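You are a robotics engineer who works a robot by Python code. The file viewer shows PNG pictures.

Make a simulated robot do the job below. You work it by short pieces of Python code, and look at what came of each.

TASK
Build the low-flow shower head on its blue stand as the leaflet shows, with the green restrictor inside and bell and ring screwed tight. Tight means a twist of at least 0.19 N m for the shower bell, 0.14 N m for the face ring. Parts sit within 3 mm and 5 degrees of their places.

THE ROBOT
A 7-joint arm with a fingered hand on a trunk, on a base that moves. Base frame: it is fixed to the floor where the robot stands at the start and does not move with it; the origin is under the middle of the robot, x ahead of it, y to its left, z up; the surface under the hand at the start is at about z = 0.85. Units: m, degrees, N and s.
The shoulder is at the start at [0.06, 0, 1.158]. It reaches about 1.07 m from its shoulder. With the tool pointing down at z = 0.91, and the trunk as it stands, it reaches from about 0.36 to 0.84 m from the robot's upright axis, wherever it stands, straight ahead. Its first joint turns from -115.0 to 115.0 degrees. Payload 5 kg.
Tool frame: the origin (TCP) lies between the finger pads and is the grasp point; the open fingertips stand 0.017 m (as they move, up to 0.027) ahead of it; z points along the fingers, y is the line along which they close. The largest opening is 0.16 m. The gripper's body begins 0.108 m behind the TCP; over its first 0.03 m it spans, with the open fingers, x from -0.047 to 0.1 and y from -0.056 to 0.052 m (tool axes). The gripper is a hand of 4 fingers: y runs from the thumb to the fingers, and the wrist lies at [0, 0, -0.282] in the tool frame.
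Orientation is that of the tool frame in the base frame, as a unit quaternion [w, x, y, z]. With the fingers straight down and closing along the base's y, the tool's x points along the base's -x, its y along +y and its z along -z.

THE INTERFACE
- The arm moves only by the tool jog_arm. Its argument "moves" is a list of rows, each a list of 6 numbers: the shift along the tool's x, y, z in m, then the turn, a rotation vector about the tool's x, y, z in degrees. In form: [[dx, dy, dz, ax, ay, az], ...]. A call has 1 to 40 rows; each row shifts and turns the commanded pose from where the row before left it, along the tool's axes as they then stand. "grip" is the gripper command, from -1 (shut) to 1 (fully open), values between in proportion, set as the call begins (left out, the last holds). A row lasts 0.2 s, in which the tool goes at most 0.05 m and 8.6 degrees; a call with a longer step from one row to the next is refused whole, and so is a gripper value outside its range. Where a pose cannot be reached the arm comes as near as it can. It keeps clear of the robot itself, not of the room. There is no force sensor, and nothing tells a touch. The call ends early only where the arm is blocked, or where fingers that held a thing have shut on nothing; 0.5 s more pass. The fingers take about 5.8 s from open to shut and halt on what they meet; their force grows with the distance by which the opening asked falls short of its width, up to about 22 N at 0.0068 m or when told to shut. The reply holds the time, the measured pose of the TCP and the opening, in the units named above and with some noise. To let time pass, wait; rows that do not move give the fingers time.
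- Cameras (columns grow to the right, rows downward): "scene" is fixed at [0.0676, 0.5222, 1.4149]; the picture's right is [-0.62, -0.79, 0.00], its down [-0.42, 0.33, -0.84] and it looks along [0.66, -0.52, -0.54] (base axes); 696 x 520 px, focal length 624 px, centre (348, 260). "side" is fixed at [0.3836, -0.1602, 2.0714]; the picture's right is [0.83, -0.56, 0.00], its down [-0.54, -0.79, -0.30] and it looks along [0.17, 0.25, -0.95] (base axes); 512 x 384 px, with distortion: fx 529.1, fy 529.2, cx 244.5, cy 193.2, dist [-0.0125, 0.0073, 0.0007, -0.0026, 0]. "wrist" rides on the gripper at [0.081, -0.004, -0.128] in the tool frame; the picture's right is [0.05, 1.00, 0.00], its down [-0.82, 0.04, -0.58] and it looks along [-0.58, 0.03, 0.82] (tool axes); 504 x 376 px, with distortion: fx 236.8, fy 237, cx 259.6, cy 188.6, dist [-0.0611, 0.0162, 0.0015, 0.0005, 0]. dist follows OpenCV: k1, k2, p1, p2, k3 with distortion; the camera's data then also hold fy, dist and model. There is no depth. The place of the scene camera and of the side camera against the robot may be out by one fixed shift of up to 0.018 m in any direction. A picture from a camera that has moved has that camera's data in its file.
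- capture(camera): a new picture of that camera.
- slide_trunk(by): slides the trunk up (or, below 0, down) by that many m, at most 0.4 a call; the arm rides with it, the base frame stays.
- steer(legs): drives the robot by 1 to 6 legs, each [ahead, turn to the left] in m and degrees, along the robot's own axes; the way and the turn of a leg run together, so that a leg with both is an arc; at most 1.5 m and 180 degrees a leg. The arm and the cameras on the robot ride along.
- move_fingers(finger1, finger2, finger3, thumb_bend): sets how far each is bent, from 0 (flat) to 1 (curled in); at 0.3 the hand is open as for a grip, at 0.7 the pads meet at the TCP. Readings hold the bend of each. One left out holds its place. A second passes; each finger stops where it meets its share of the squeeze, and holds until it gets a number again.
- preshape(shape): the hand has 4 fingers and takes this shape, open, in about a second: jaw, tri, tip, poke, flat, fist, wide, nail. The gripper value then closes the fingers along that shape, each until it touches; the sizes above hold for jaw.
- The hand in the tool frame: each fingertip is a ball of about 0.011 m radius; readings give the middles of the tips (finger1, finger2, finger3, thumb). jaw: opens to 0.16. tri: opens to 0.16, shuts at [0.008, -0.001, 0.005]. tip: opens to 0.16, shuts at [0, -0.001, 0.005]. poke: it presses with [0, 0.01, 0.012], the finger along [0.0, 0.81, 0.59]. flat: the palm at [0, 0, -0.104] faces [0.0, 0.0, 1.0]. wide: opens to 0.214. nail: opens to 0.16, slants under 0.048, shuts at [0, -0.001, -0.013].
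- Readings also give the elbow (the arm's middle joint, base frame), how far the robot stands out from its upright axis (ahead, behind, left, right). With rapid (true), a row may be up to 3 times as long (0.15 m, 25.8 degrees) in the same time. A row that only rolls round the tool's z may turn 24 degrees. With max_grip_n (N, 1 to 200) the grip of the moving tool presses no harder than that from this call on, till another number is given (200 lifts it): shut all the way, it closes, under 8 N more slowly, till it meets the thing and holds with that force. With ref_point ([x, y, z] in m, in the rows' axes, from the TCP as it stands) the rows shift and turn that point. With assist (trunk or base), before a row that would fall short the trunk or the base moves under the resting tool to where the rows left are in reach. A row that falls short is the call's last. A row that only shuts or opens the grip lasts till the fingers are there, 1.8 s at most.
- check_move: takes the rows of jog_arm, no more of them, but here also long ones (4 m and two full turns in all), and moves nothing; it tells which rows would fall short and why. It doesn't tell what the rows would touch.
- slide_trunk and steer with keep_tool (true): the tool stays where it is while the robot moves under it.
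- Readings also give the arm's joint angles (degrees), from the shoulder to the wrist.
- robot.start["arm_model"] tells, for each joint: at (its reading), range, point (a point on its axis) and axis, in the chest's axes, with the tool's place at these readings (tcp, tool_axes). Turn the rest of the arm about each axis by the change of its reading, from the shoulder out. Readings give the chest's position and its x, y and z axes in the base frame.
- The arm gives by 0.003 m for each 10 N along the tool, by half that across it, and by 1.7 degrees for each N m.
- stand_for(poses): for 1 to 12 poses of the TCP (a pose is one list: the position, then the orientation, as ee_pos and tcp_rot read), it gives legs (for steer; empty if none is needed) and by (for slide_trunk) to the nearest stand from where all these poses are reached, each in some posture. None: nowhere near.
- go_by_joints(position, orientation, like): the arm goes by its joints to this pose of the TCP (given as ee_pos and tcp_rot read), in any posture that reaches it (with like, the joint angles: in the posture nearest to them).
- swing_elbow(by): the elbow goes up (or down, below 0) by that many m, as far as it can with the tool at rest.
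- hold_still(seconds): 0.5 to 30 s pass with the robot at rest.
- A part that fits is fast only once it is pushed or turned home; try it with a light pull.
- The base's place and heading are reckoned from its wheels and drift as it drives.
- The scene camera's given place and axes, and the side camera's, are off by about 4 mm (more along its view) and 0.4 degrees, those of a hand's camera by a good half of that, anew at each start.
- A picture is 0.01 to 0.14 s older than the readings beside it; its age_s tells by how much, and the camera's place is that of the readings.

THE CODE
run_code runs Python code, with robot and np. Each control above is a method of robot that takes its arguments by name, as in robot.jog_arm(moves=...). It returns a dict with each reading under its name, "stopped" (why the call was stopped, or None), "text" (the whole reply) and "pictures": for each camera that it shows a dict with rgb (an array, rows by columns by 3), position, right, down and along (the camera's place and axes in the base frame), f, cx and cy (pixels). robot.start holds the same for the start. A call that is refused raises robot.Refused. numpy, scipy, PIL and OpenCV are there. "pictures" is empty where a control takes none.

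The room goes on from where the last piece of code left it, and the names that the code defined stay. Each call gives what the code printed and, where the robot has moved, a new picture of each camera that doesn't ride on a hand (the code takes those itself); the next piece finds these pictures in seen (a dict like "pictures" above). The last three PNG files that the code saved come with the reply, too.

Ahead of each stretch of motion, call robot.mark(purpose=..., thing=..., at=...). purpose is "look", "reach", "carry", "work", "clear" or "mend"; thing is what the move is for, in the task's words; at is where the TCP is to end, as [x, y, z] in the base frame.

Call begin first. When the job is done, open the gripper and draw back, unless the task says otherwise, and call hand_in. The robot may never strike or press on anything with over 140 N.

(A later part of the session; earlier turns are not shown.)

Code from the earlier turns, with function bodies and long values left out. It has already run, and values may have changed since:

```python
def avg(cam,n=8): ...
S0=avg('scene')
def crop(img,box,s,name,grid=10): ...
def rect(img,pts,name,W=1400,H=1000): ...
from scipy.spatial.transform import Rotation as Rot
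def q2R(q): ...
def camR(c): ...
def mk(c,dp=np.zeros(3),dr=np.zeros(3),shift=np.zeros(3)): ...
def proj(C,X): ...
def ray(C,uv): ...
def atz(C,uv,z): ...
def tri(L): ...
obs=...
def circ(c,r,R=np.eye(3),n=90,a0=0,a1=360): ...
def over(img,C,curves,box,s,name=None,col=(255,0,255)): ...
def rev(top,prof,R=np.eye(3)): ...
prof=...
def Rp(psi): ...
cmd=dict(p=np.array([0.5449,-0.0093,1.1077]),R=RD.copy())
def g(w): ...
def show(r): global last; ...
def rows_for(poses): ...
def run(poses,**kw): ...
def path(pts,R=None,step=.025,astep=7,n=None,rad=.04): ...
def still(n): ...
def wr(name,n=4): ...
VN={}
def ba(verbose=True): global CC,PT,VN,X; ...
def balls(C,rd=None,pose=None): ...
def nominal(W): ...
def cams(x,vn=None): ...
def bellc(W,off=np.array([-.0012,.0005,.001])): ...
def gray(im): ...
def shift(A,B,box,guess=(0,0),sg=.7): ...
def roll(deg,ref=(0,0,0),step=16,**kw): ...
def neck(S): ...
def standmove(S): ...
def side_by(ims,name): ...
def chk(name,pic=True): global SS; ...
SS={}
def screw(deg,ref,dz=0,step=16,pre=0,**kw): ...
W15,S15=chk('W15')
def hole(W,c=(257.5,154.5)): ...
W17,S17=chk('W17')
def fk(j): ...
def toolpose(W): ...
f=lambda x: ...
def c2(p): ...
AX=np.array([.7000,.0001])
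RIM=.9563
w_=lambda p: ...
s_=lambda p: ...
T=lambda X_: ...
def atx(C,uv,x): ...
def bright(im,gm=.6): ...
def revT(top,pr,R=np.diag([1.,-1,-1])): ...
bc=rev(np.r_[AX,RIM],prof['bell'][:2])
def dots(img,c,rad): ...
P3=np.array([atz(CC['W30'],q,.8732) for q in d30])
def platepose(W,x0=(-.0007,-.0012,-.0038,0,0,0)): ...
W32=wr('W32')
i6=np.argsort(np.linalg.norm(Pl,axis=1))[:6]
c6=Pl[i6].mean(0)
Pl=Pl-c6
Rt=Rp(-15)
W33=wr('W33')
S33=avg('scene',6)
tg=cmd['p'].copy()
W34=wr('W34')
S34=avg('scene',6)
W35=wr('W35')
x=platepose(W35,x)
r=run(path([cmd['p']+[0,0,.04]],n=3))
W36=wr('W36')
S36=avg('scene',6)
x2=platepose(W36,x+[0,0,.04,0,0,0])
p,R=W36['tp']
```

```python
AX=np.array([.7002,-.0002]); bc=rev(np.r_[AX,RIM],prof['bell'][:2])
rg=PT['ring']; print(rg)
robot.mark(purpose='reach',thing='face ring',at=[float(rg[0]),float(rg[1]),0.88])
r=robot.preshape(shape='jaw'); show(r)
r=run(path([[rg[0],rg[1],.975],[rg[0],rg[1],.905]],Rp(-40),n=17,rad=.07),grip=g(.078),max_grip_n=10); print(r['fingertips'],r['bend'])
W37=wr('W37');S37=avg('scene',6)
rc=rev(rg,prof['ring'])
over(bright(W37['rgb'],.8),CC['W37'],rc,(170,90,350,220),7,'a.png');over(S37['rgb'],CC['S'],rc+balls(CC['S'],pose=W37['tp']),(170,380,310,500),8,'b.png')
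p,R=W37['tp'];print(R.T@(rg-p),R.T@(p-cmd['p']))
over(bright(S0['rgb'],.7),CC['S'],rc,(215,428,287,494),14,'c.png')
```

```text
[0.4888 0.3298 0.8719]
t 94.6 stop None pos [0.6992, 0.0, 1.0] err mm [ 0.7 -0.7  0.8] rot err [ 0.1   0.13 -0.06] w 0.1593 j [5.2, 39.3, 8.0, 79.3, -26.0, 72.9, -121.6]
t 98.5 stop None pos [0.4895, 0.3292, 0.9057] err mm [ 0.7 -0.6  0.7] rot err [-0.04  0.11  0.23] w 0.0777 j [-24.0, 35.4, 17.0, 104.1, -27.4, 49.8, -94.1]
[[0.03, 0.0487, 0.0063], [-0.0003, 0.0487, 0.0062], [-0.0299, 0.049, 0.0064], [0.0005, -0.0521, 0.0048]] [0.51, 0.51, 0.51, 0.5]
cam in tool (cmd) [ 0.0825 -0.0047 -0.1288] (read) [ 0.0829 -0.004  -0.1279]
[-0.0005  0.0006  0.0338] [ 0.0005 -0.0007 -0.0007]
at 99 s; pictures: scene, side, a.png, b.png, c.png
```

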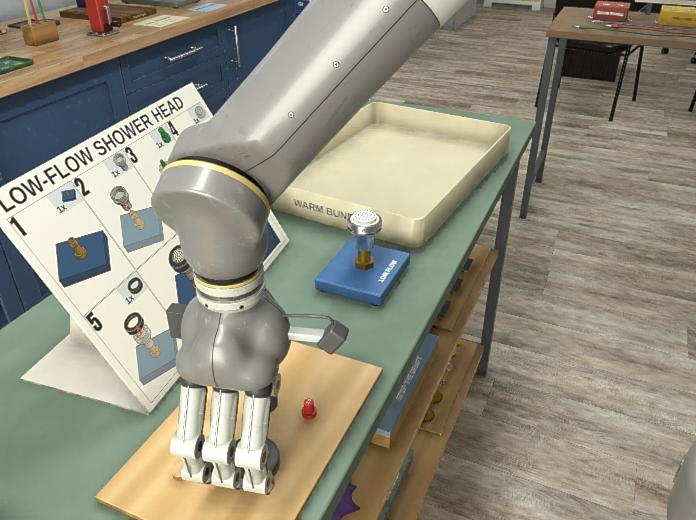

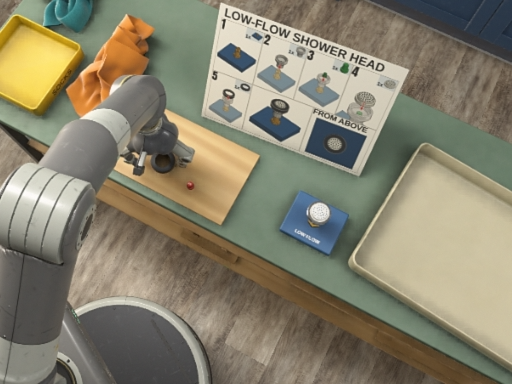

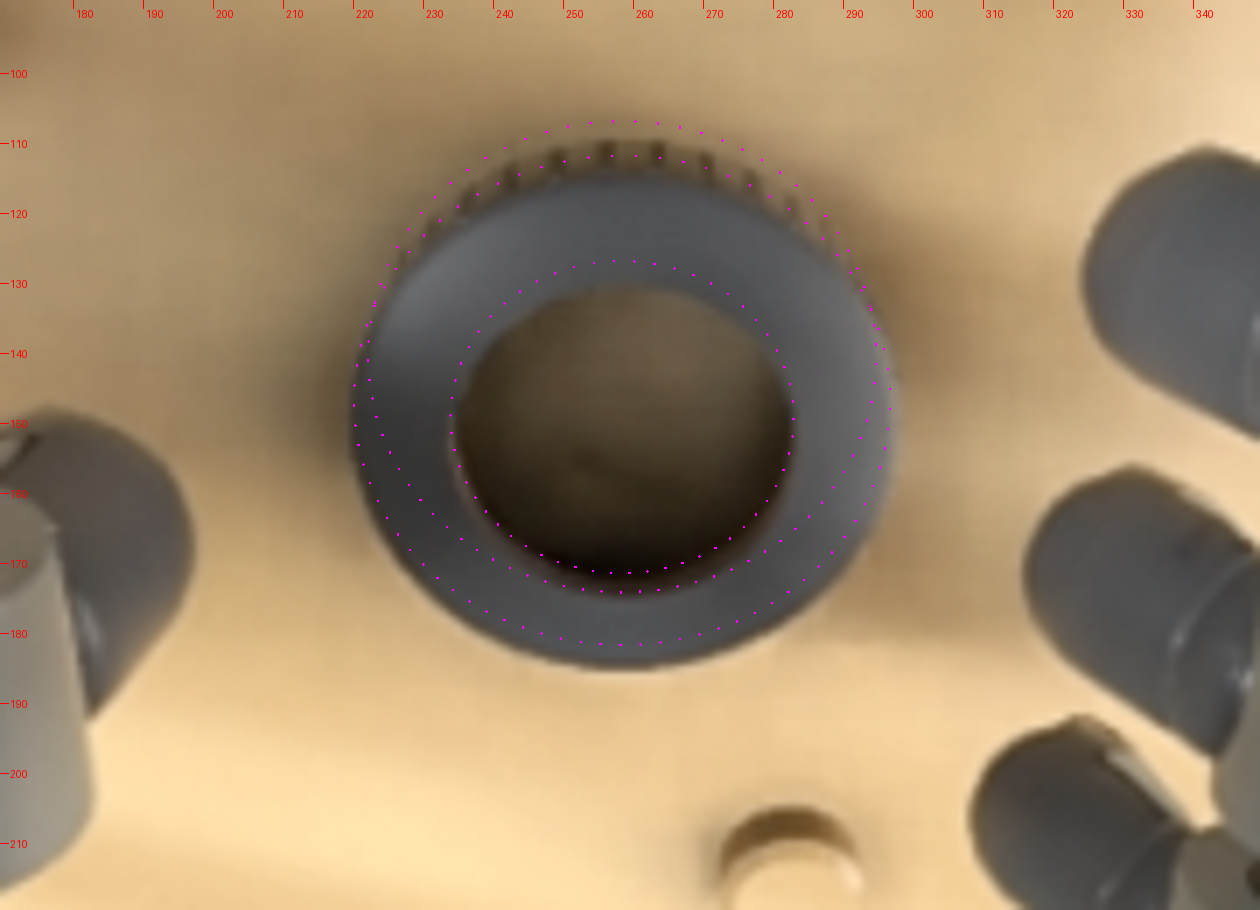

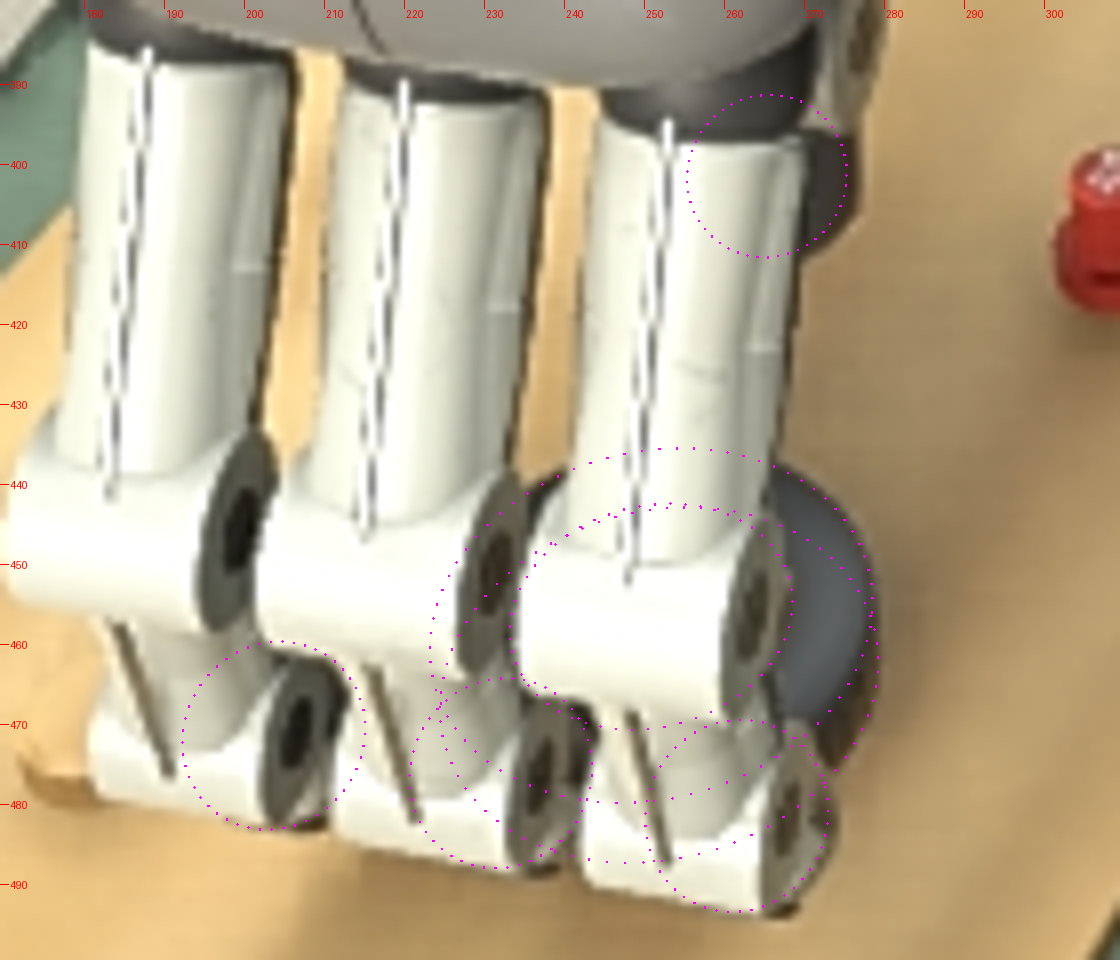

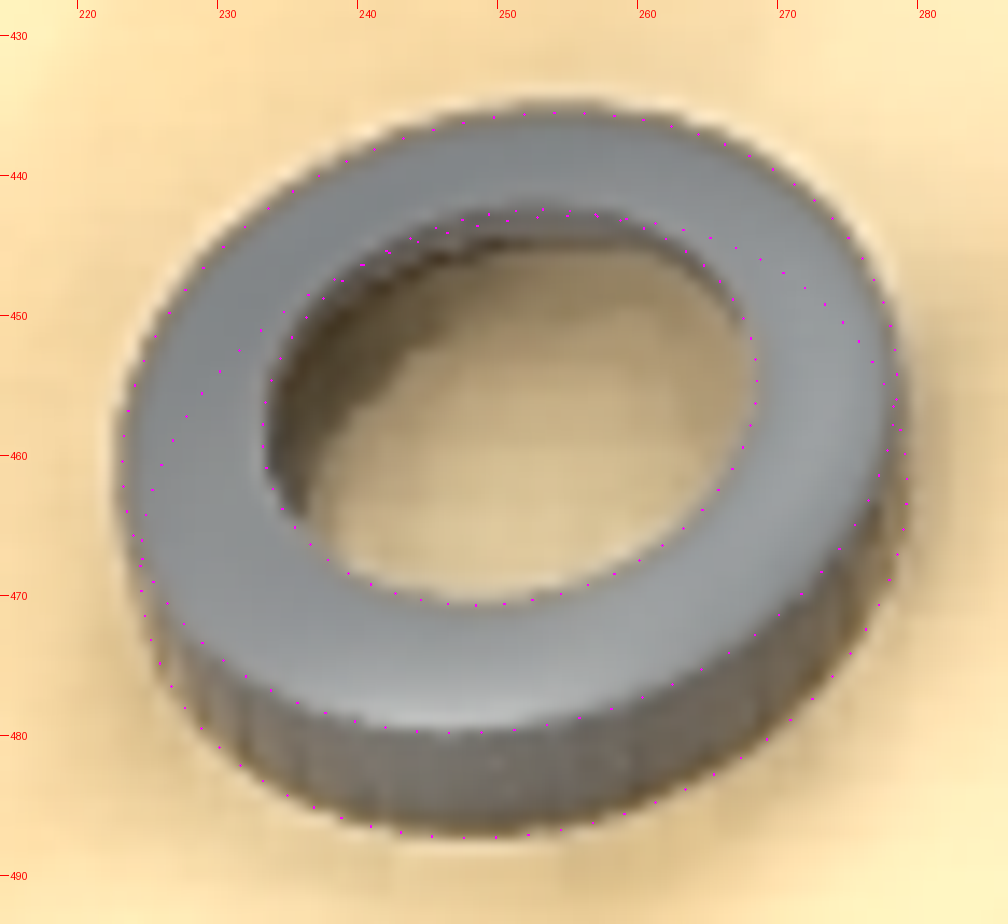

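```python
uv=proj(CC['W37'],rg)[0]+[.4,3.3]
t1=tri([(CC['W37'],uv),(CC['S'],obs['ring']['S'])]); print(t1,proj(CC['S'],t1)-obs['ring']['S'],proj(CC['D'],t1)-obs['ring']['D'],R.T@(t1-p))
for z in (.872,.873,.874): print(z,R.T@(atz(CC['W37'],uv,z)-p))
obs['ring']['W37']=tuple(uv)
obs['plate']['W30']=tuple(proj(CC['W30'],P3.mean(0))[0]); obs['green']['W23']=w_((607,302)); obs['green']['W24']=(601/11+204.5,456/11+134.5)
Xold,CCold,PTold,VNold=X.copy(),dict(CC),dict(PT),dict(VN)
ba()
PTnew=dict(PT);Xnew=X.copy()
X,CC,PT,VN=Xold,CCold,PTold,VNold
over(SS['W17']['rgb'],CC['S'],balls(CC['S'],W17['read'],W17['tp']),(315,195,415,255),12,'a.png')
over(SS['W15']['rgb'],CC['S'],balls(CC['S'],W15['read'],W15['tp']),(315,195,415,255),12,'b.png')
```

```text
[0.4889 0.3307 0.8734] [[-0.9405 -0.6362]] [[-0.2361 -0.4911]] [-0.0012  0.0012  0.0323]
0.872 [-0.0033  0.0011  0.0337]
0.873 [-0.0028  0.001   0.0327]
0.874 [-0.0022  0.001   0.0317]
cost 15.277657545633057 x/sig [-0.3  0.2  0.3 -1.3  0.1  1.2  0.1  0.1 -0.1 -0.9  0.7  0.3  0.7  1.2 -0.5 -0.7  0.6  1.5  0.6  0.2 -0.5] wrist [ 0.0012  0.0021 -0.0015] [0.0005 0.0006 0.001 ]
nip [0.7002 0.0001 0.9197] [0.0007 0.0007 0.0012] {'S': [0.2, 0.1], 'D': [0.1, -0.0], 'W0': [0.0, 0.1], 'W3': [0.0, 0.0]}
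A [ 0.7771 -0.0323  0.8727] [0.0012 0.0009 0.0013] {'S': [-0.2, 0.1], 'D': [0.0, 0.0], 'W0': [-0.2, -0.1]}
B [ 0.6814 -0.0805  0.8727] [0.001  0.0009 0.0013] {'S': [0.2, 0.0], 'D': [0.0, 0.1], 'W0': [0.2, 0.2]}
C [0.6226 0.0336 0.8727] [0.0009 0.0008 0.0013] {'S': [0.1, -0.1], 'W0': [0.1, 0.1]}
Dd [0.718  0.0818 0.8727] [0.0011 0.0008 0.0013] {'S': [-0.1, -0.0], 'W0': [-0.1, -0.1]}
red [0.5104 0.24   0.8809] [0.0006 0.0006 0.0012] {'S': [0.2, 0.0], 'D': [-0.2, -0.1], 'W0': [-0.3, 0.0], 'W1': [0.1, 0.2]}
green [0.5951 0.3589 0.8809] [0.0007 0.0006 0.0012] {'S': [0.1, 0.1], 'D': [0.0, 0.1], 'W0': [0.1, 0.2], 'W23': [0.1, 0.0], 'W24': [-0.1, 0.0]}
ring [0.4893 0.3307 0.8734] [0.0008 0.0007 0.0015] {'S': [-0.3, -0.2], 'D': [-0.1, -0.2], 'W37': [0.0, -0.3]}
plate [0.6341 0.2512 0.8737] [0.0008 0.0006 0.0013] {'S': [0.0, 0.0], 'D': [0.2, 0.1], 'W1': [0.1, 0.1], 'W30': [-0.0, -0.0]}
bell [0.5854 0.1976 0.9057] [0.0007 0.0006 0.0012] {'S': [0.1, 0.1], 'D': [-0.0, -0.2], 'W1': [-0.0, 0.0]}
peg [0.5261 0.3949 0.8665] [0.0012 0.0009 0.0019] {'S': [-0.0, -0.0], 'D': [-0.0, 0.1]}
bc1 [0.694  0.2127 0.8585] [0.001  0.0007 0.0012] {'S': [-0.3, 0.2], 'W0': [0.2, 0.1], 'W1': [-0.3, -0.4]}
bc2 [0.5169 0.1213 0.8584] [0.0007 0.0007 0.0012] {'S': [-0.2, -0.4], 'W0': [0.0, -0.3]}
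hole [0.5864 0.198  0.8742] [0.0024 0.0023 0.0087] {'W1': [0.0, 0.1], 'D': [0.1, 0.3]}
[[-0.2, 0.5], [0.7, 0.3], [1.2, 0.9], [0.6, -0.5], [-1.4, -1.4], [0.2, 0.3], [-0.1, 0.6], [-0.4, 0.8], [-0.5, 0.7]]
at 99 s; pictures: a.png, b.png
```

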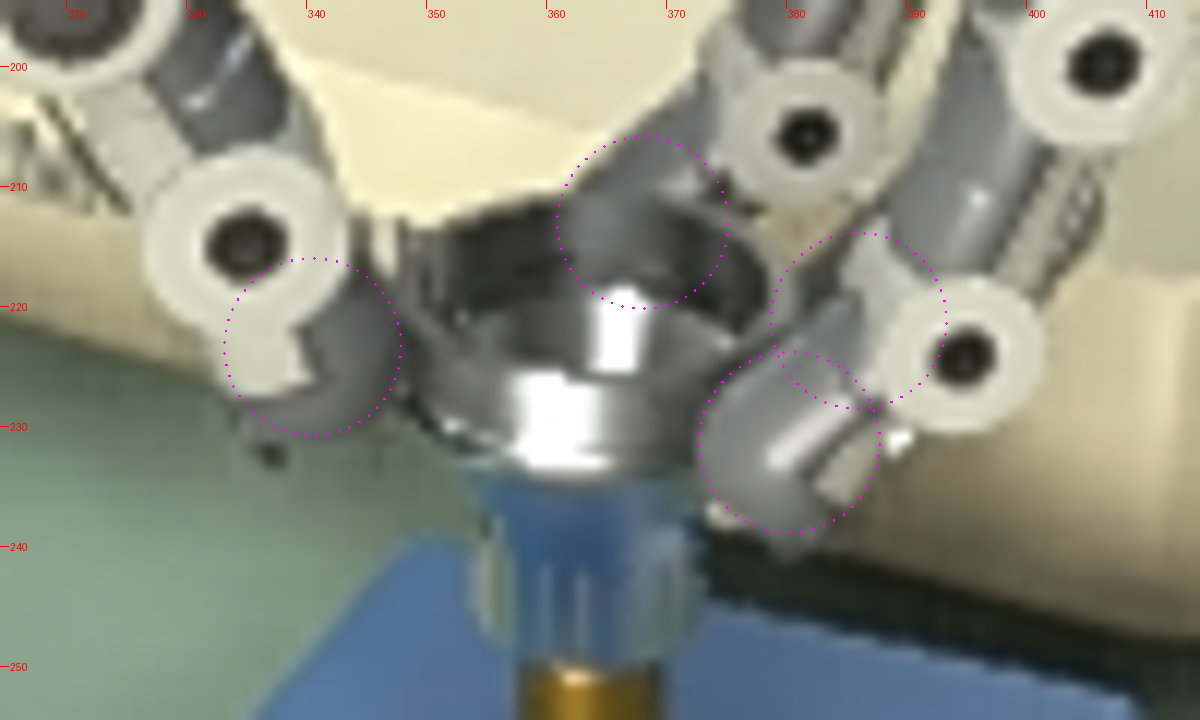

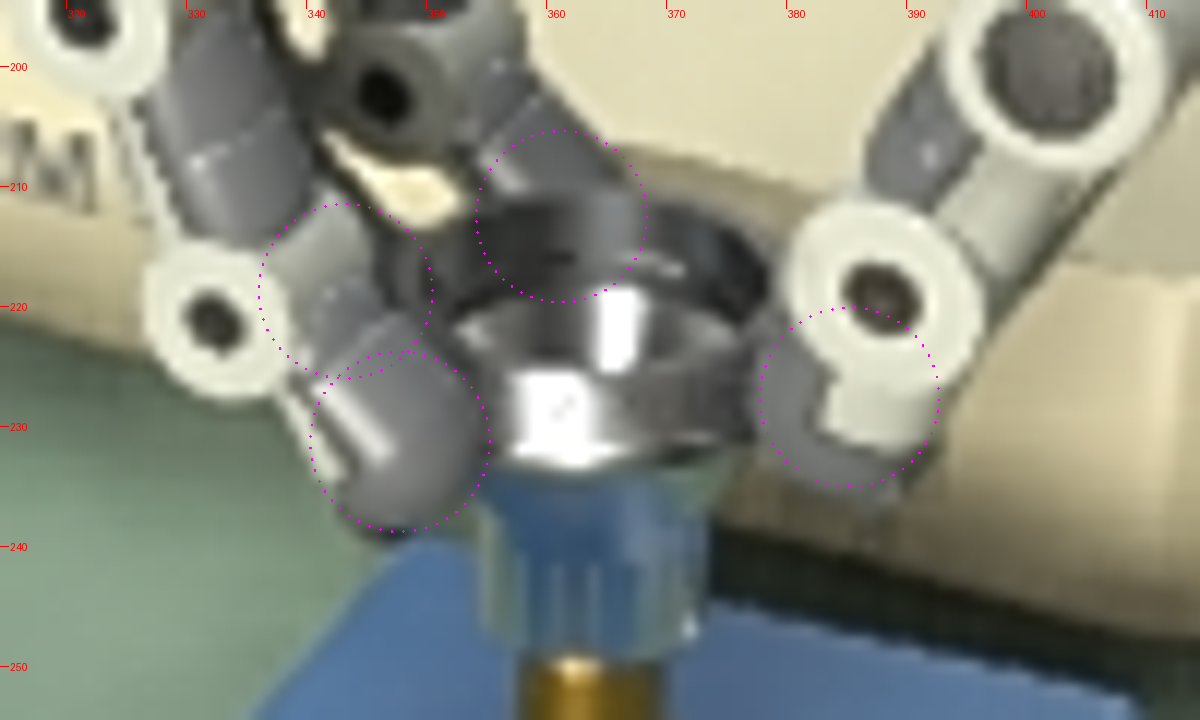

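```python
tg=cmd['p']+cmd['R']@np.array([-.0018,.0005,0]); tg[2]=.8787
r=run(path([tg],n=4),grip=g(.070))
r=run(still(1),grip=-1,max_grip_n=9); print(r['fingertips'],r['bend'])
W38=wr('W38');S38=avg('scene',6)
prof['ring']=[(.0185,0),(.0293,-.001),(.0293,-.013)]
rT=np.array([0,0,.0058])
over(bright(W38['rgb'],.8),CC['T'],revT(rT,prof['ring']),(175,100,345,230),7,'a.png');over(S38['rgb'],CC['S'],rc,(190,400,310,510),8,'b.png')
```

```text
t 99.7 stop None pos [0.49, 0.3308, 0.8786] err mm [ 0.2 -0.5 -0.1] rot err [-0.08  0.22  0.38] w 0.0703 j [-24.6, 38.3, 16.3, 103.8, -27.8, 46.8, -92.2]
t 102.4 stop None pos [0.4899, 0.3305, 0.8791] err mm [ 0.1 -0.8  0.4] rot err [-0.15  0.07  0.38] w 0.0437 j [-24.6, 38.3, 16.3, 103.9, -27.7, 46.7, -92.2]
[[0.0301, 0.0207, 0.0063], [-0.0004, 0.0371, 0.0063], [-0.0304, 0.0209, 0.0062], [-0.0005, -0.04, 0.0035]] [0.65, 0.57, 0.65, 0.56]
cam in tool (cmd) [ 0.0811 -0.0053 -0.1288] (read) [ 0.0808 -0.0048 -0.1283]
at 102 s; pictures: scene, side, a.png, b.png
```

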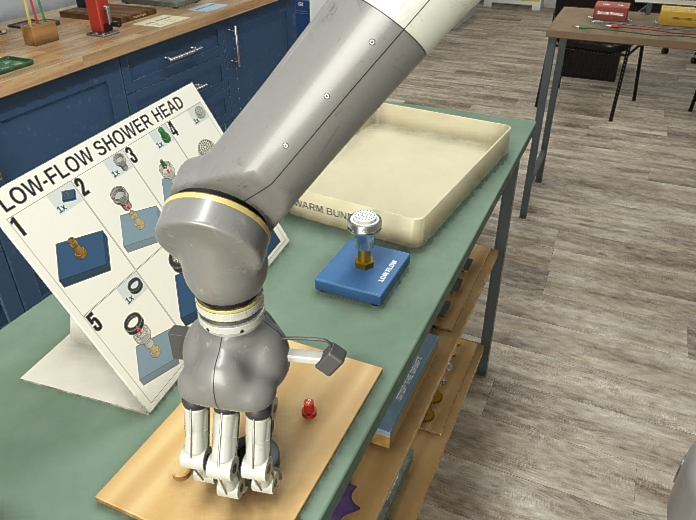

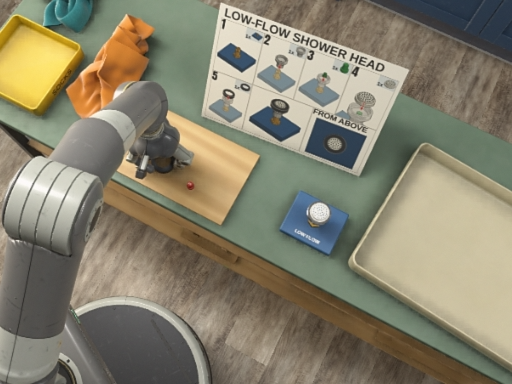

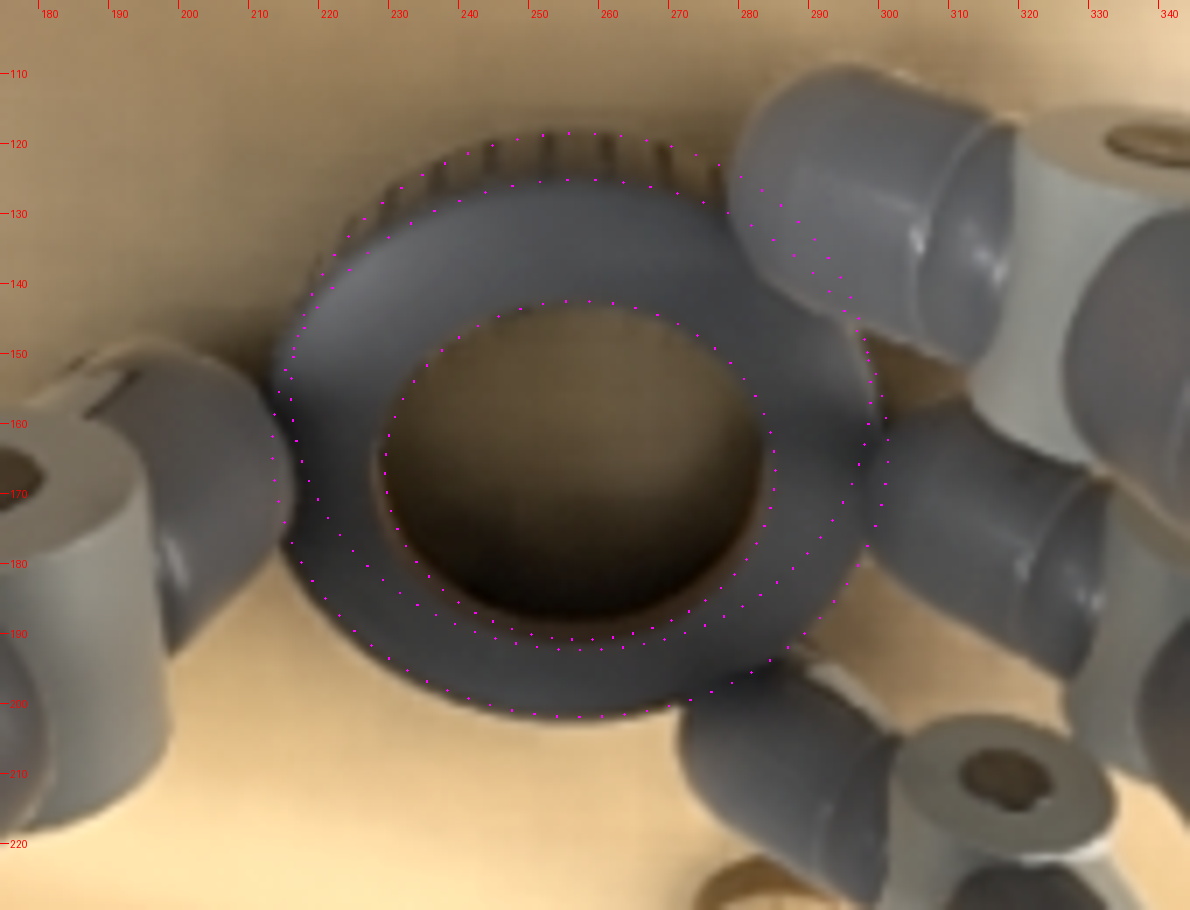

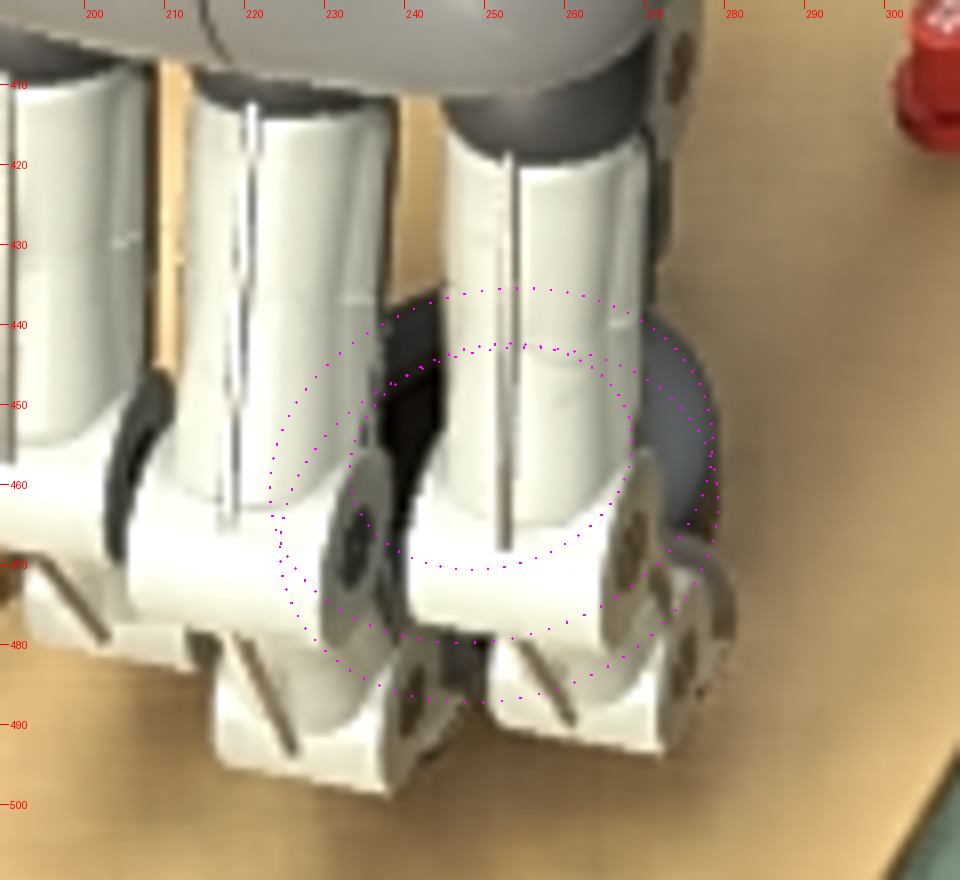

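```python
robot.mark(purpose='carry',thing='face ring',at=[0.700,0.0,0.970])
r=run(path([cmd['p']+[0,0,.012]],n=2)); print(r['fingertips'],r['bend'])
W39=wr('W39')
def ringchk(A,B): return [shift(A['rgb'],B['rgb'],b)[0].tolist() for b in [(236,119,272,131),(240,138,272,152),(222,186,262,208),(225,150,238,172)]]
print(ringchk(W38,W39))
rT=np.array([-.0002,-.0007,.0056])
over(bright(W39['rgb'],.8),CC['T'],revT(rT,prof['ring']),(175,100,345,230),7,'a.png')
```

```text
t 103.2 stop None pos [0.4903, 0.3316, 0.8921] err mm [0.5 0.3 1.4] rot err [-0.15  0.07  0.38] w 0.0433 j [-24.5, 37.1, 16.7, 103.7, -27.7, 48.2, -92.8]
[[0.0301, 0.0207, 0.0063], [-0.0008, 0.0362, 0.0068], [-0.0304, 0.0209, 0.0062], [-0.0005, -0.04, 0.0035]] [0.65, 0.57, 0.65, 0.56]
cam in tool (cmd) [ 0.0808 -0.0023 -0.1274] (read) [ 0.0815 -0.0024 -0.1259]
[[-0.39, 1.72], [-5.27, -1.64], [0.94, 0.3], [-1.17, -9.54]]
at 103 s; pictures: scene, side, a.png
```

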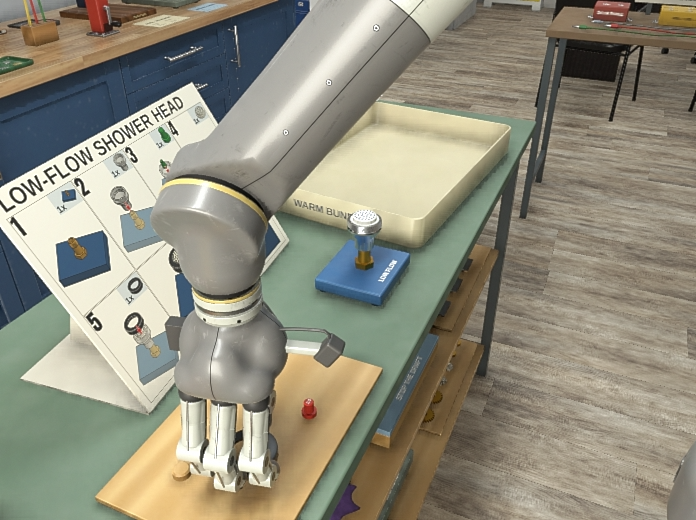

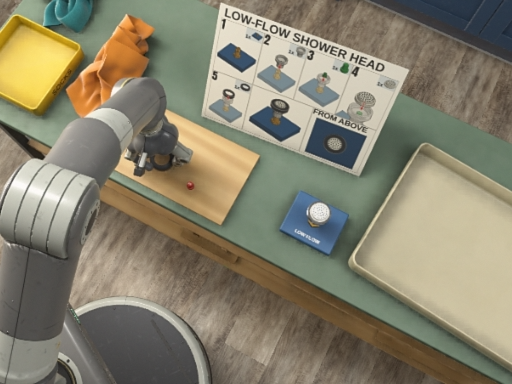

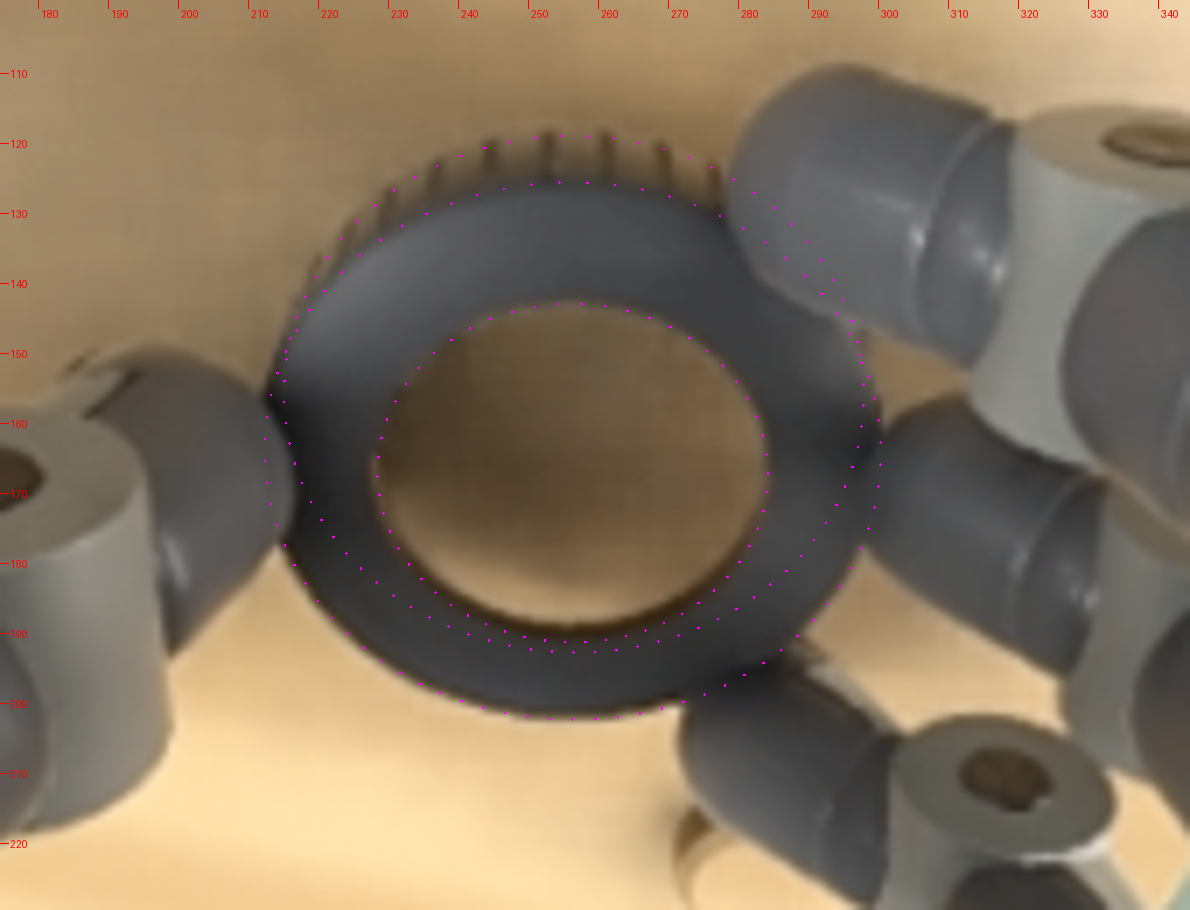

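```python
p=cmd['p']; Rt=Rp(-55); tg=np.r_[AX,.9845]-Rt@np.array([rT[0],rT[1],0])
r=run(path([[p[0]+.003,p[1]-.005,.96],[tg[0]-.04,tg[1]+.06,1.015],[tg[0],tg[1],1.015],tg],Rt,n=21,rad=.05)); print(r['fingertips'],r['bend'])
W40=wr('W40');S40=avg('scene',6)
p,R=W40['tp']; print('axis in tool',R.T@(np.r_[AX,RIM]-p))
pw,Rw=W35['tp']; xw=platepose(W35,(-.0013,-.0012,-.003,0,0,.5)); PW=pw+(xw[:3]+Rot.from_rotvec(xw[3:],degrees=True).apply(Pl))@Rw.T
over(bright(W40['rgb'],.8),CC['W40'],bc+rev(p+R@rT,prof['ring'])+[PW],(195,100,320,215),10,'a.png');over(S40['rgb'],CC['S'],bc+rev(p+R@rT,prof['ring']),(325,175,405,245),13,'b.png')
```

```text
t 108.0 stop None pos [0.6977, -0.0016, 0.9856] err mm [-1.8 -1.6  1.1] rot err [-0.    0.26 -0.03] w 0.0431 j [11.1, 41.0, 16.9, 80.0, -32.6, 71.7, -156.8]
[[0.0301, 0.0207, 0.0063], [-0.0005, 0.0357, 0.0049], [-0.0304, 0.0209, 0.0062], [-0.0005, -0.04, 0.0035]] [0.65, 0.57, 0.65, 0.56]
cam in tool (cmd) [ 0.0831 -0.003  -0.1287] (read) [ 0.0813 -0.0035 -0.1272]
axis in tool [-0.002  -0.001   0.0289]
plate in tool [-0.0013 -0.0012 -0.003 ] [ 0.  -0.   0.5] 36 0.12
at 108 s; pictures: scene, side, a.png, b.png
```

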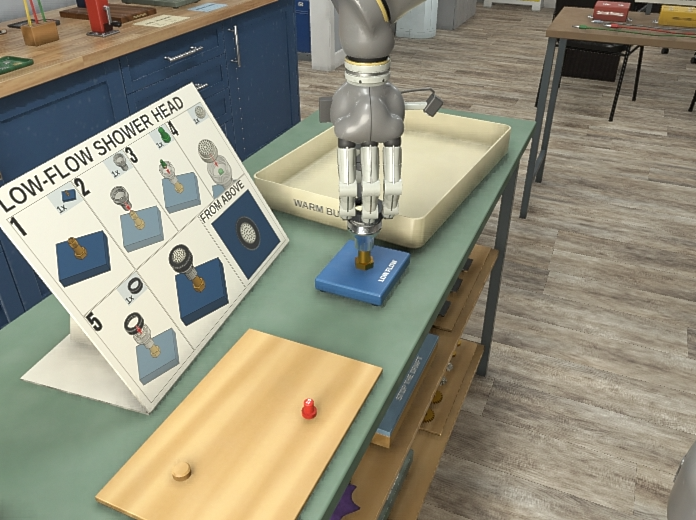

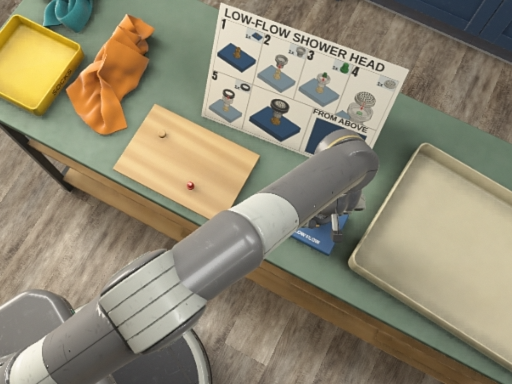

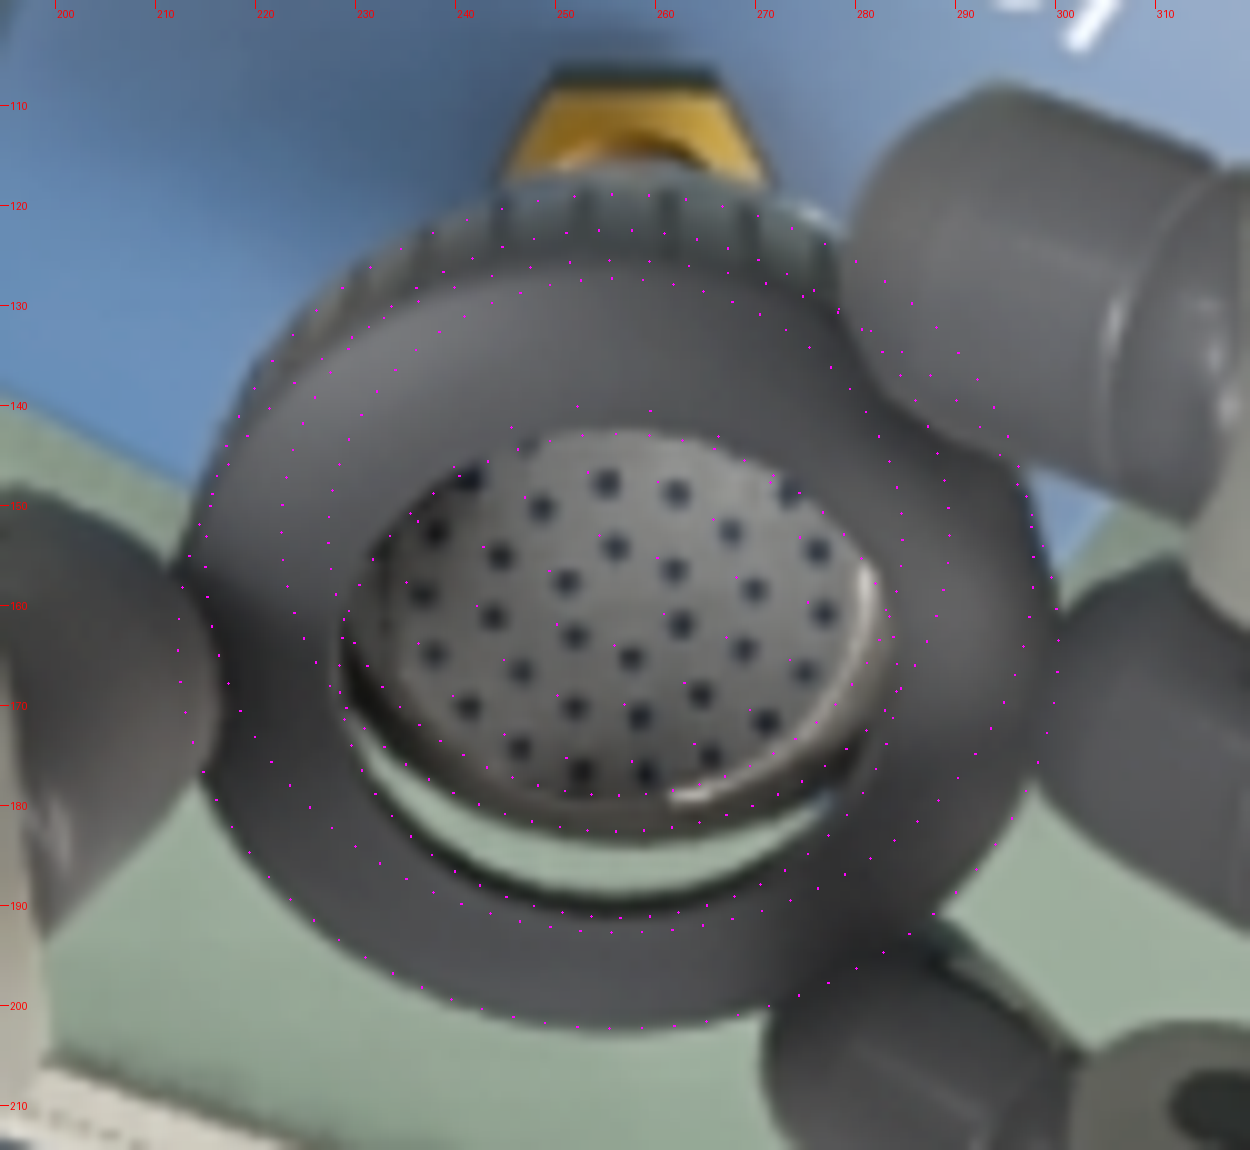

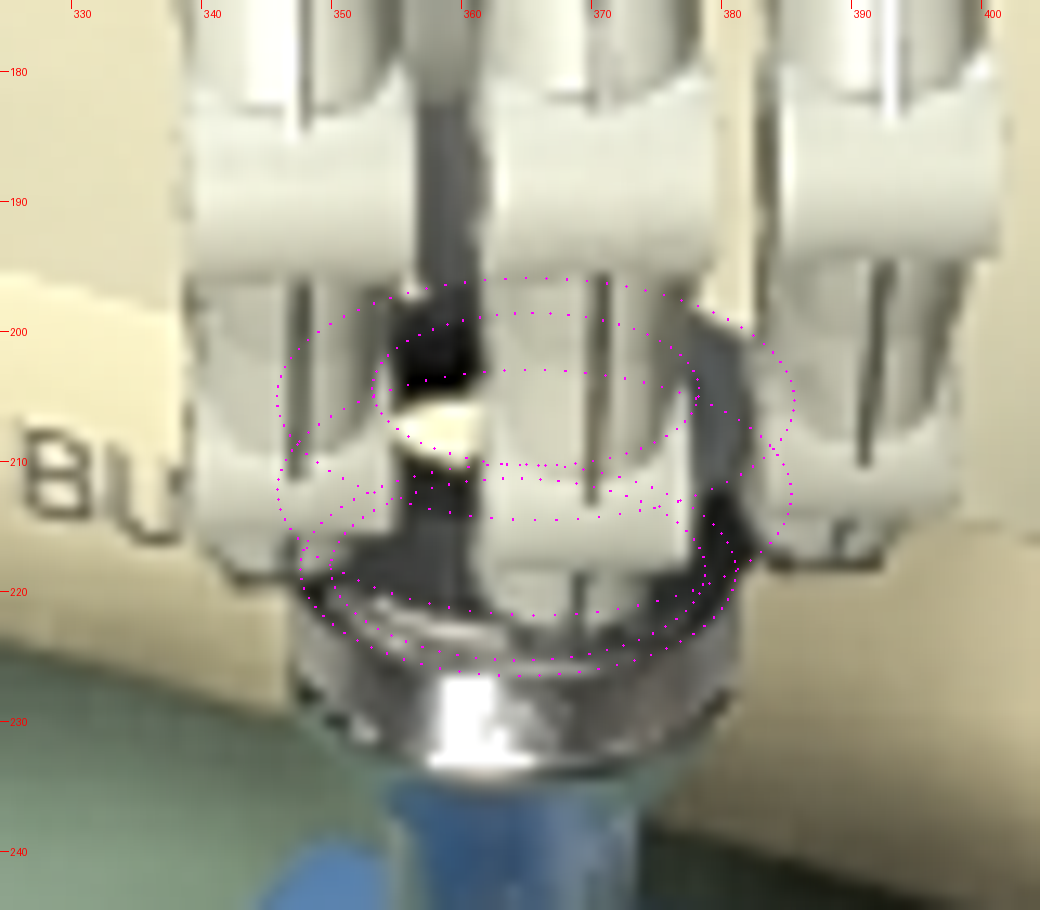

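```python
def plateT(W):
    p,R=W['tp']; c=R.T@(PW.mean(0)-p); rv=Rot.from_matrix(R.T@Rw@Rot.from_rotvec(xw[3:],degrees=True).as_matrix()).as_rotvec(degrees=True)
    return platepose(W,np.r_[c,rv])
x=plateT(W40)
tg=cmd['p']+cmd['R']@np.array([-.0011,.0004,0]); tg[2]=.9785
r=run(path([tg],n=3))
W41=wr('W41');S41=avg('scene',6); x=plateT(W41)
p,R=W41['tp']; print('axis in tool',R.T@(np.r_[AX,RIM]-p))
print(shift(S40['rgb'],S41['rgb'],(342,160,398,212),(-1,4)),proj(CC['S'],W41['cmd'][0]+[-.04,.03,.03])-proj(CC['S'],W40['cmd'][0]+[-.04,.03,.03]))
over(bright(W41['rgb'],.8),CC['W41'],bc+rev(p+R@rT,prof['ring'])+[PW],(195,100,320,215),9,'a.png');over(S41['rgb'],CC['S'],bc+rev(p+R@rT,prof['ring']),(325,175,405,245),11,'b.png')
```

```text
plate in tool [-0.0026 -0.0003  0.0223] [-0.7 -0.5 40.5] 31 0.12
t 109.0 stop None pos [0.7008, -0.0007, 0.9786] err mm [ 1.  -1.9  0.1] rot err [-0.11  0.2   0.23] w 0.0431 j [10.9, 41.6, 16.8, 79.9, -32.6, 71.1, -156.4]
cam in tool (cmd) [ 0.0818 -0.0057 -0.1286] (read) [ 0.0812 -0.0039 -0.1282]
plate in tool [-0.0002 -0.      0.0161] [ 0.3  0.  40.6] 33 0.15
axis in tool [-0.      0.0002  0.0226]
(array([-1.77,  3.73]), 0.22) [[-0.823   4.0451]]
at 109 s; pictures: scene, side, a.png, b.png
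```

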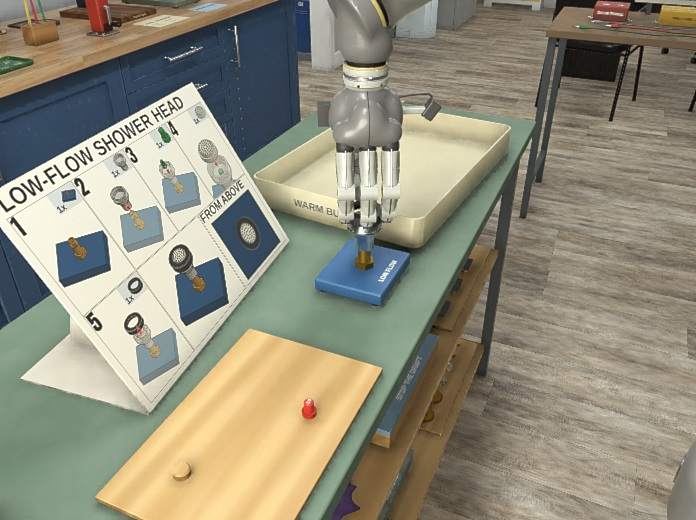

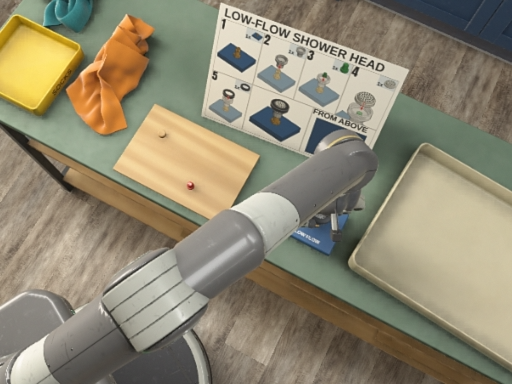

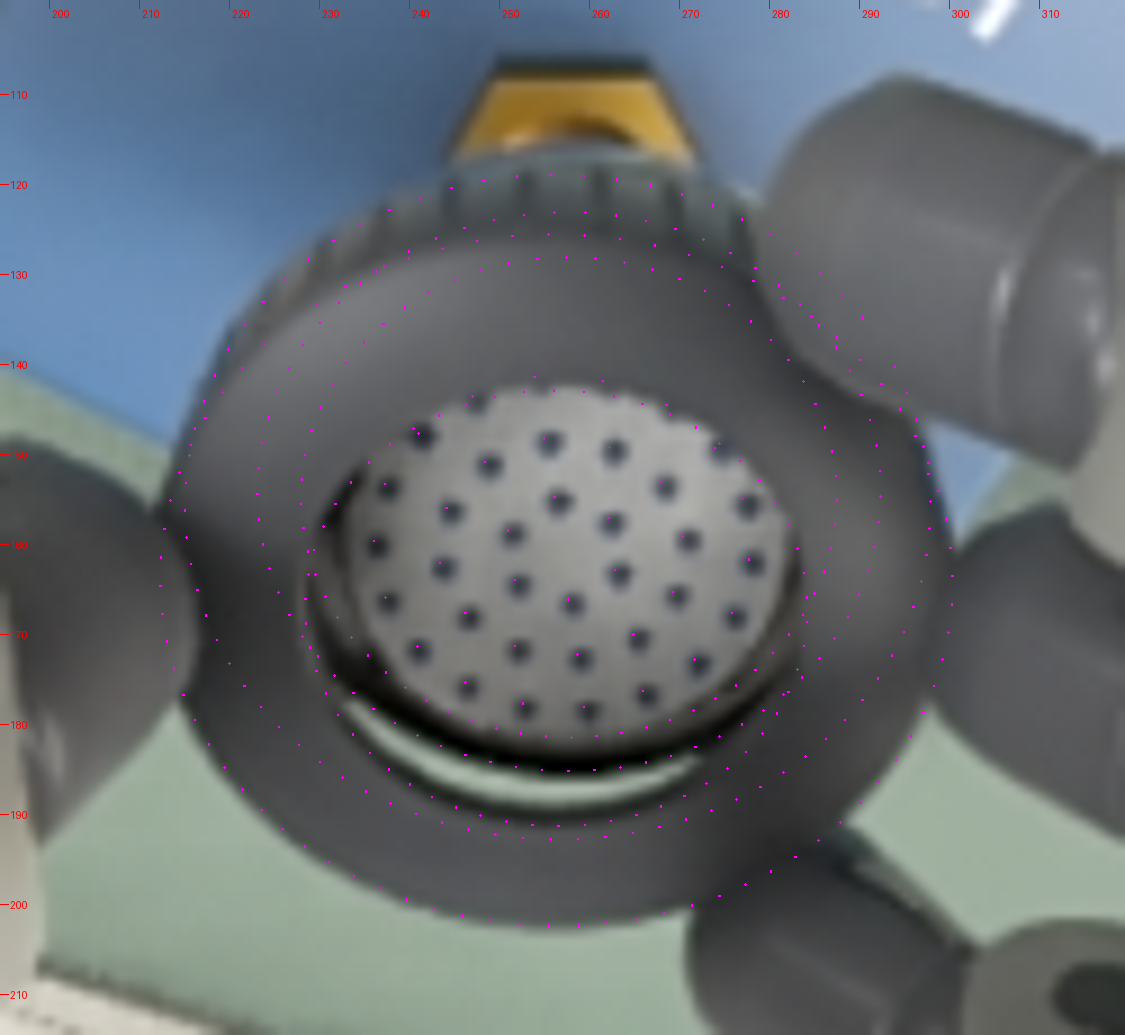

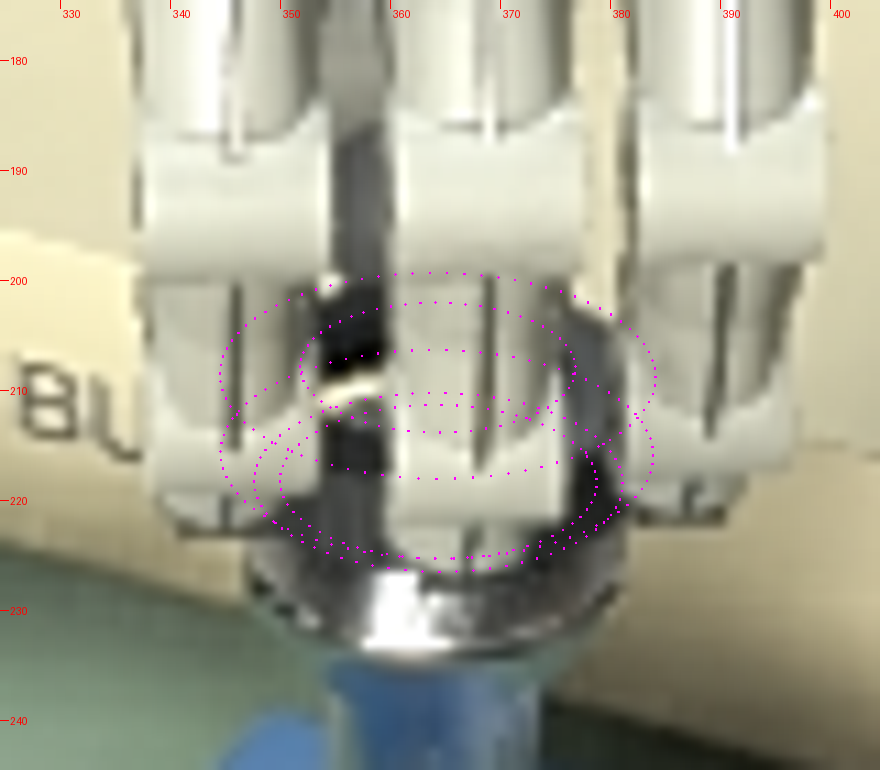

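```python
tg=cmd['p']+cmd['R']@np.array([0,.0005,0]); a=tg.copy();a[2]=.9775; tg[2]=.9700
r=run(path([a,tg],n=5,rad=.0005)); print(r['fingertips'])
W42=wr('W42');S42=avg('scene',6); x=plateT(W42)
print(shift(S41['rgb'],S42['rgb'],(342,164,398,216),(0,4)),proj(CC['S'],W42['cmd'][0]+[-.04,.03,.03])-proj(CC['S'],W41['cmd'][0]+[-.04,.03,.03]))
over(bright(W42['rgb'],.8),CC['T'],revT(rT,prof['ring']),(195,100,320,215),9,'a.png');over(S42['rgb'],CC['S'],bc,(325,175,405,245),11,'b.png')
```

```text
t 110.4 stop None pos [0.6997, 0.0004, 0.9718] err mm [ 0.3 -1.1  1.8] rot err [-0.05  0.1  -0.03] w 0.0438 j [10.9, 42.0, 16.8, 80.4, -32.4, 70.0, -155.7]
[[0.0301, 0.0207, 0.0063], [-0.0005, 0.0357, 0.0049], [-0.0304, 0.0209, 0.0062], [-0.0005, -0.04, 0.0035]]
cam in tool (cmd) [ 0.0816 -0.0044 -0.1292] (read) [ 0.0811 -0.0034 -0.1273]
plate in tool [-0.0005 -0.0015  0.0099] [ 0.5 -0.4 40.7] 36 0.11
(array([-0.06,  5.02]), 0.19) [[-0.0387  5.6276]]
at 110 s; pictures: scene, side, a.png, b.png
```

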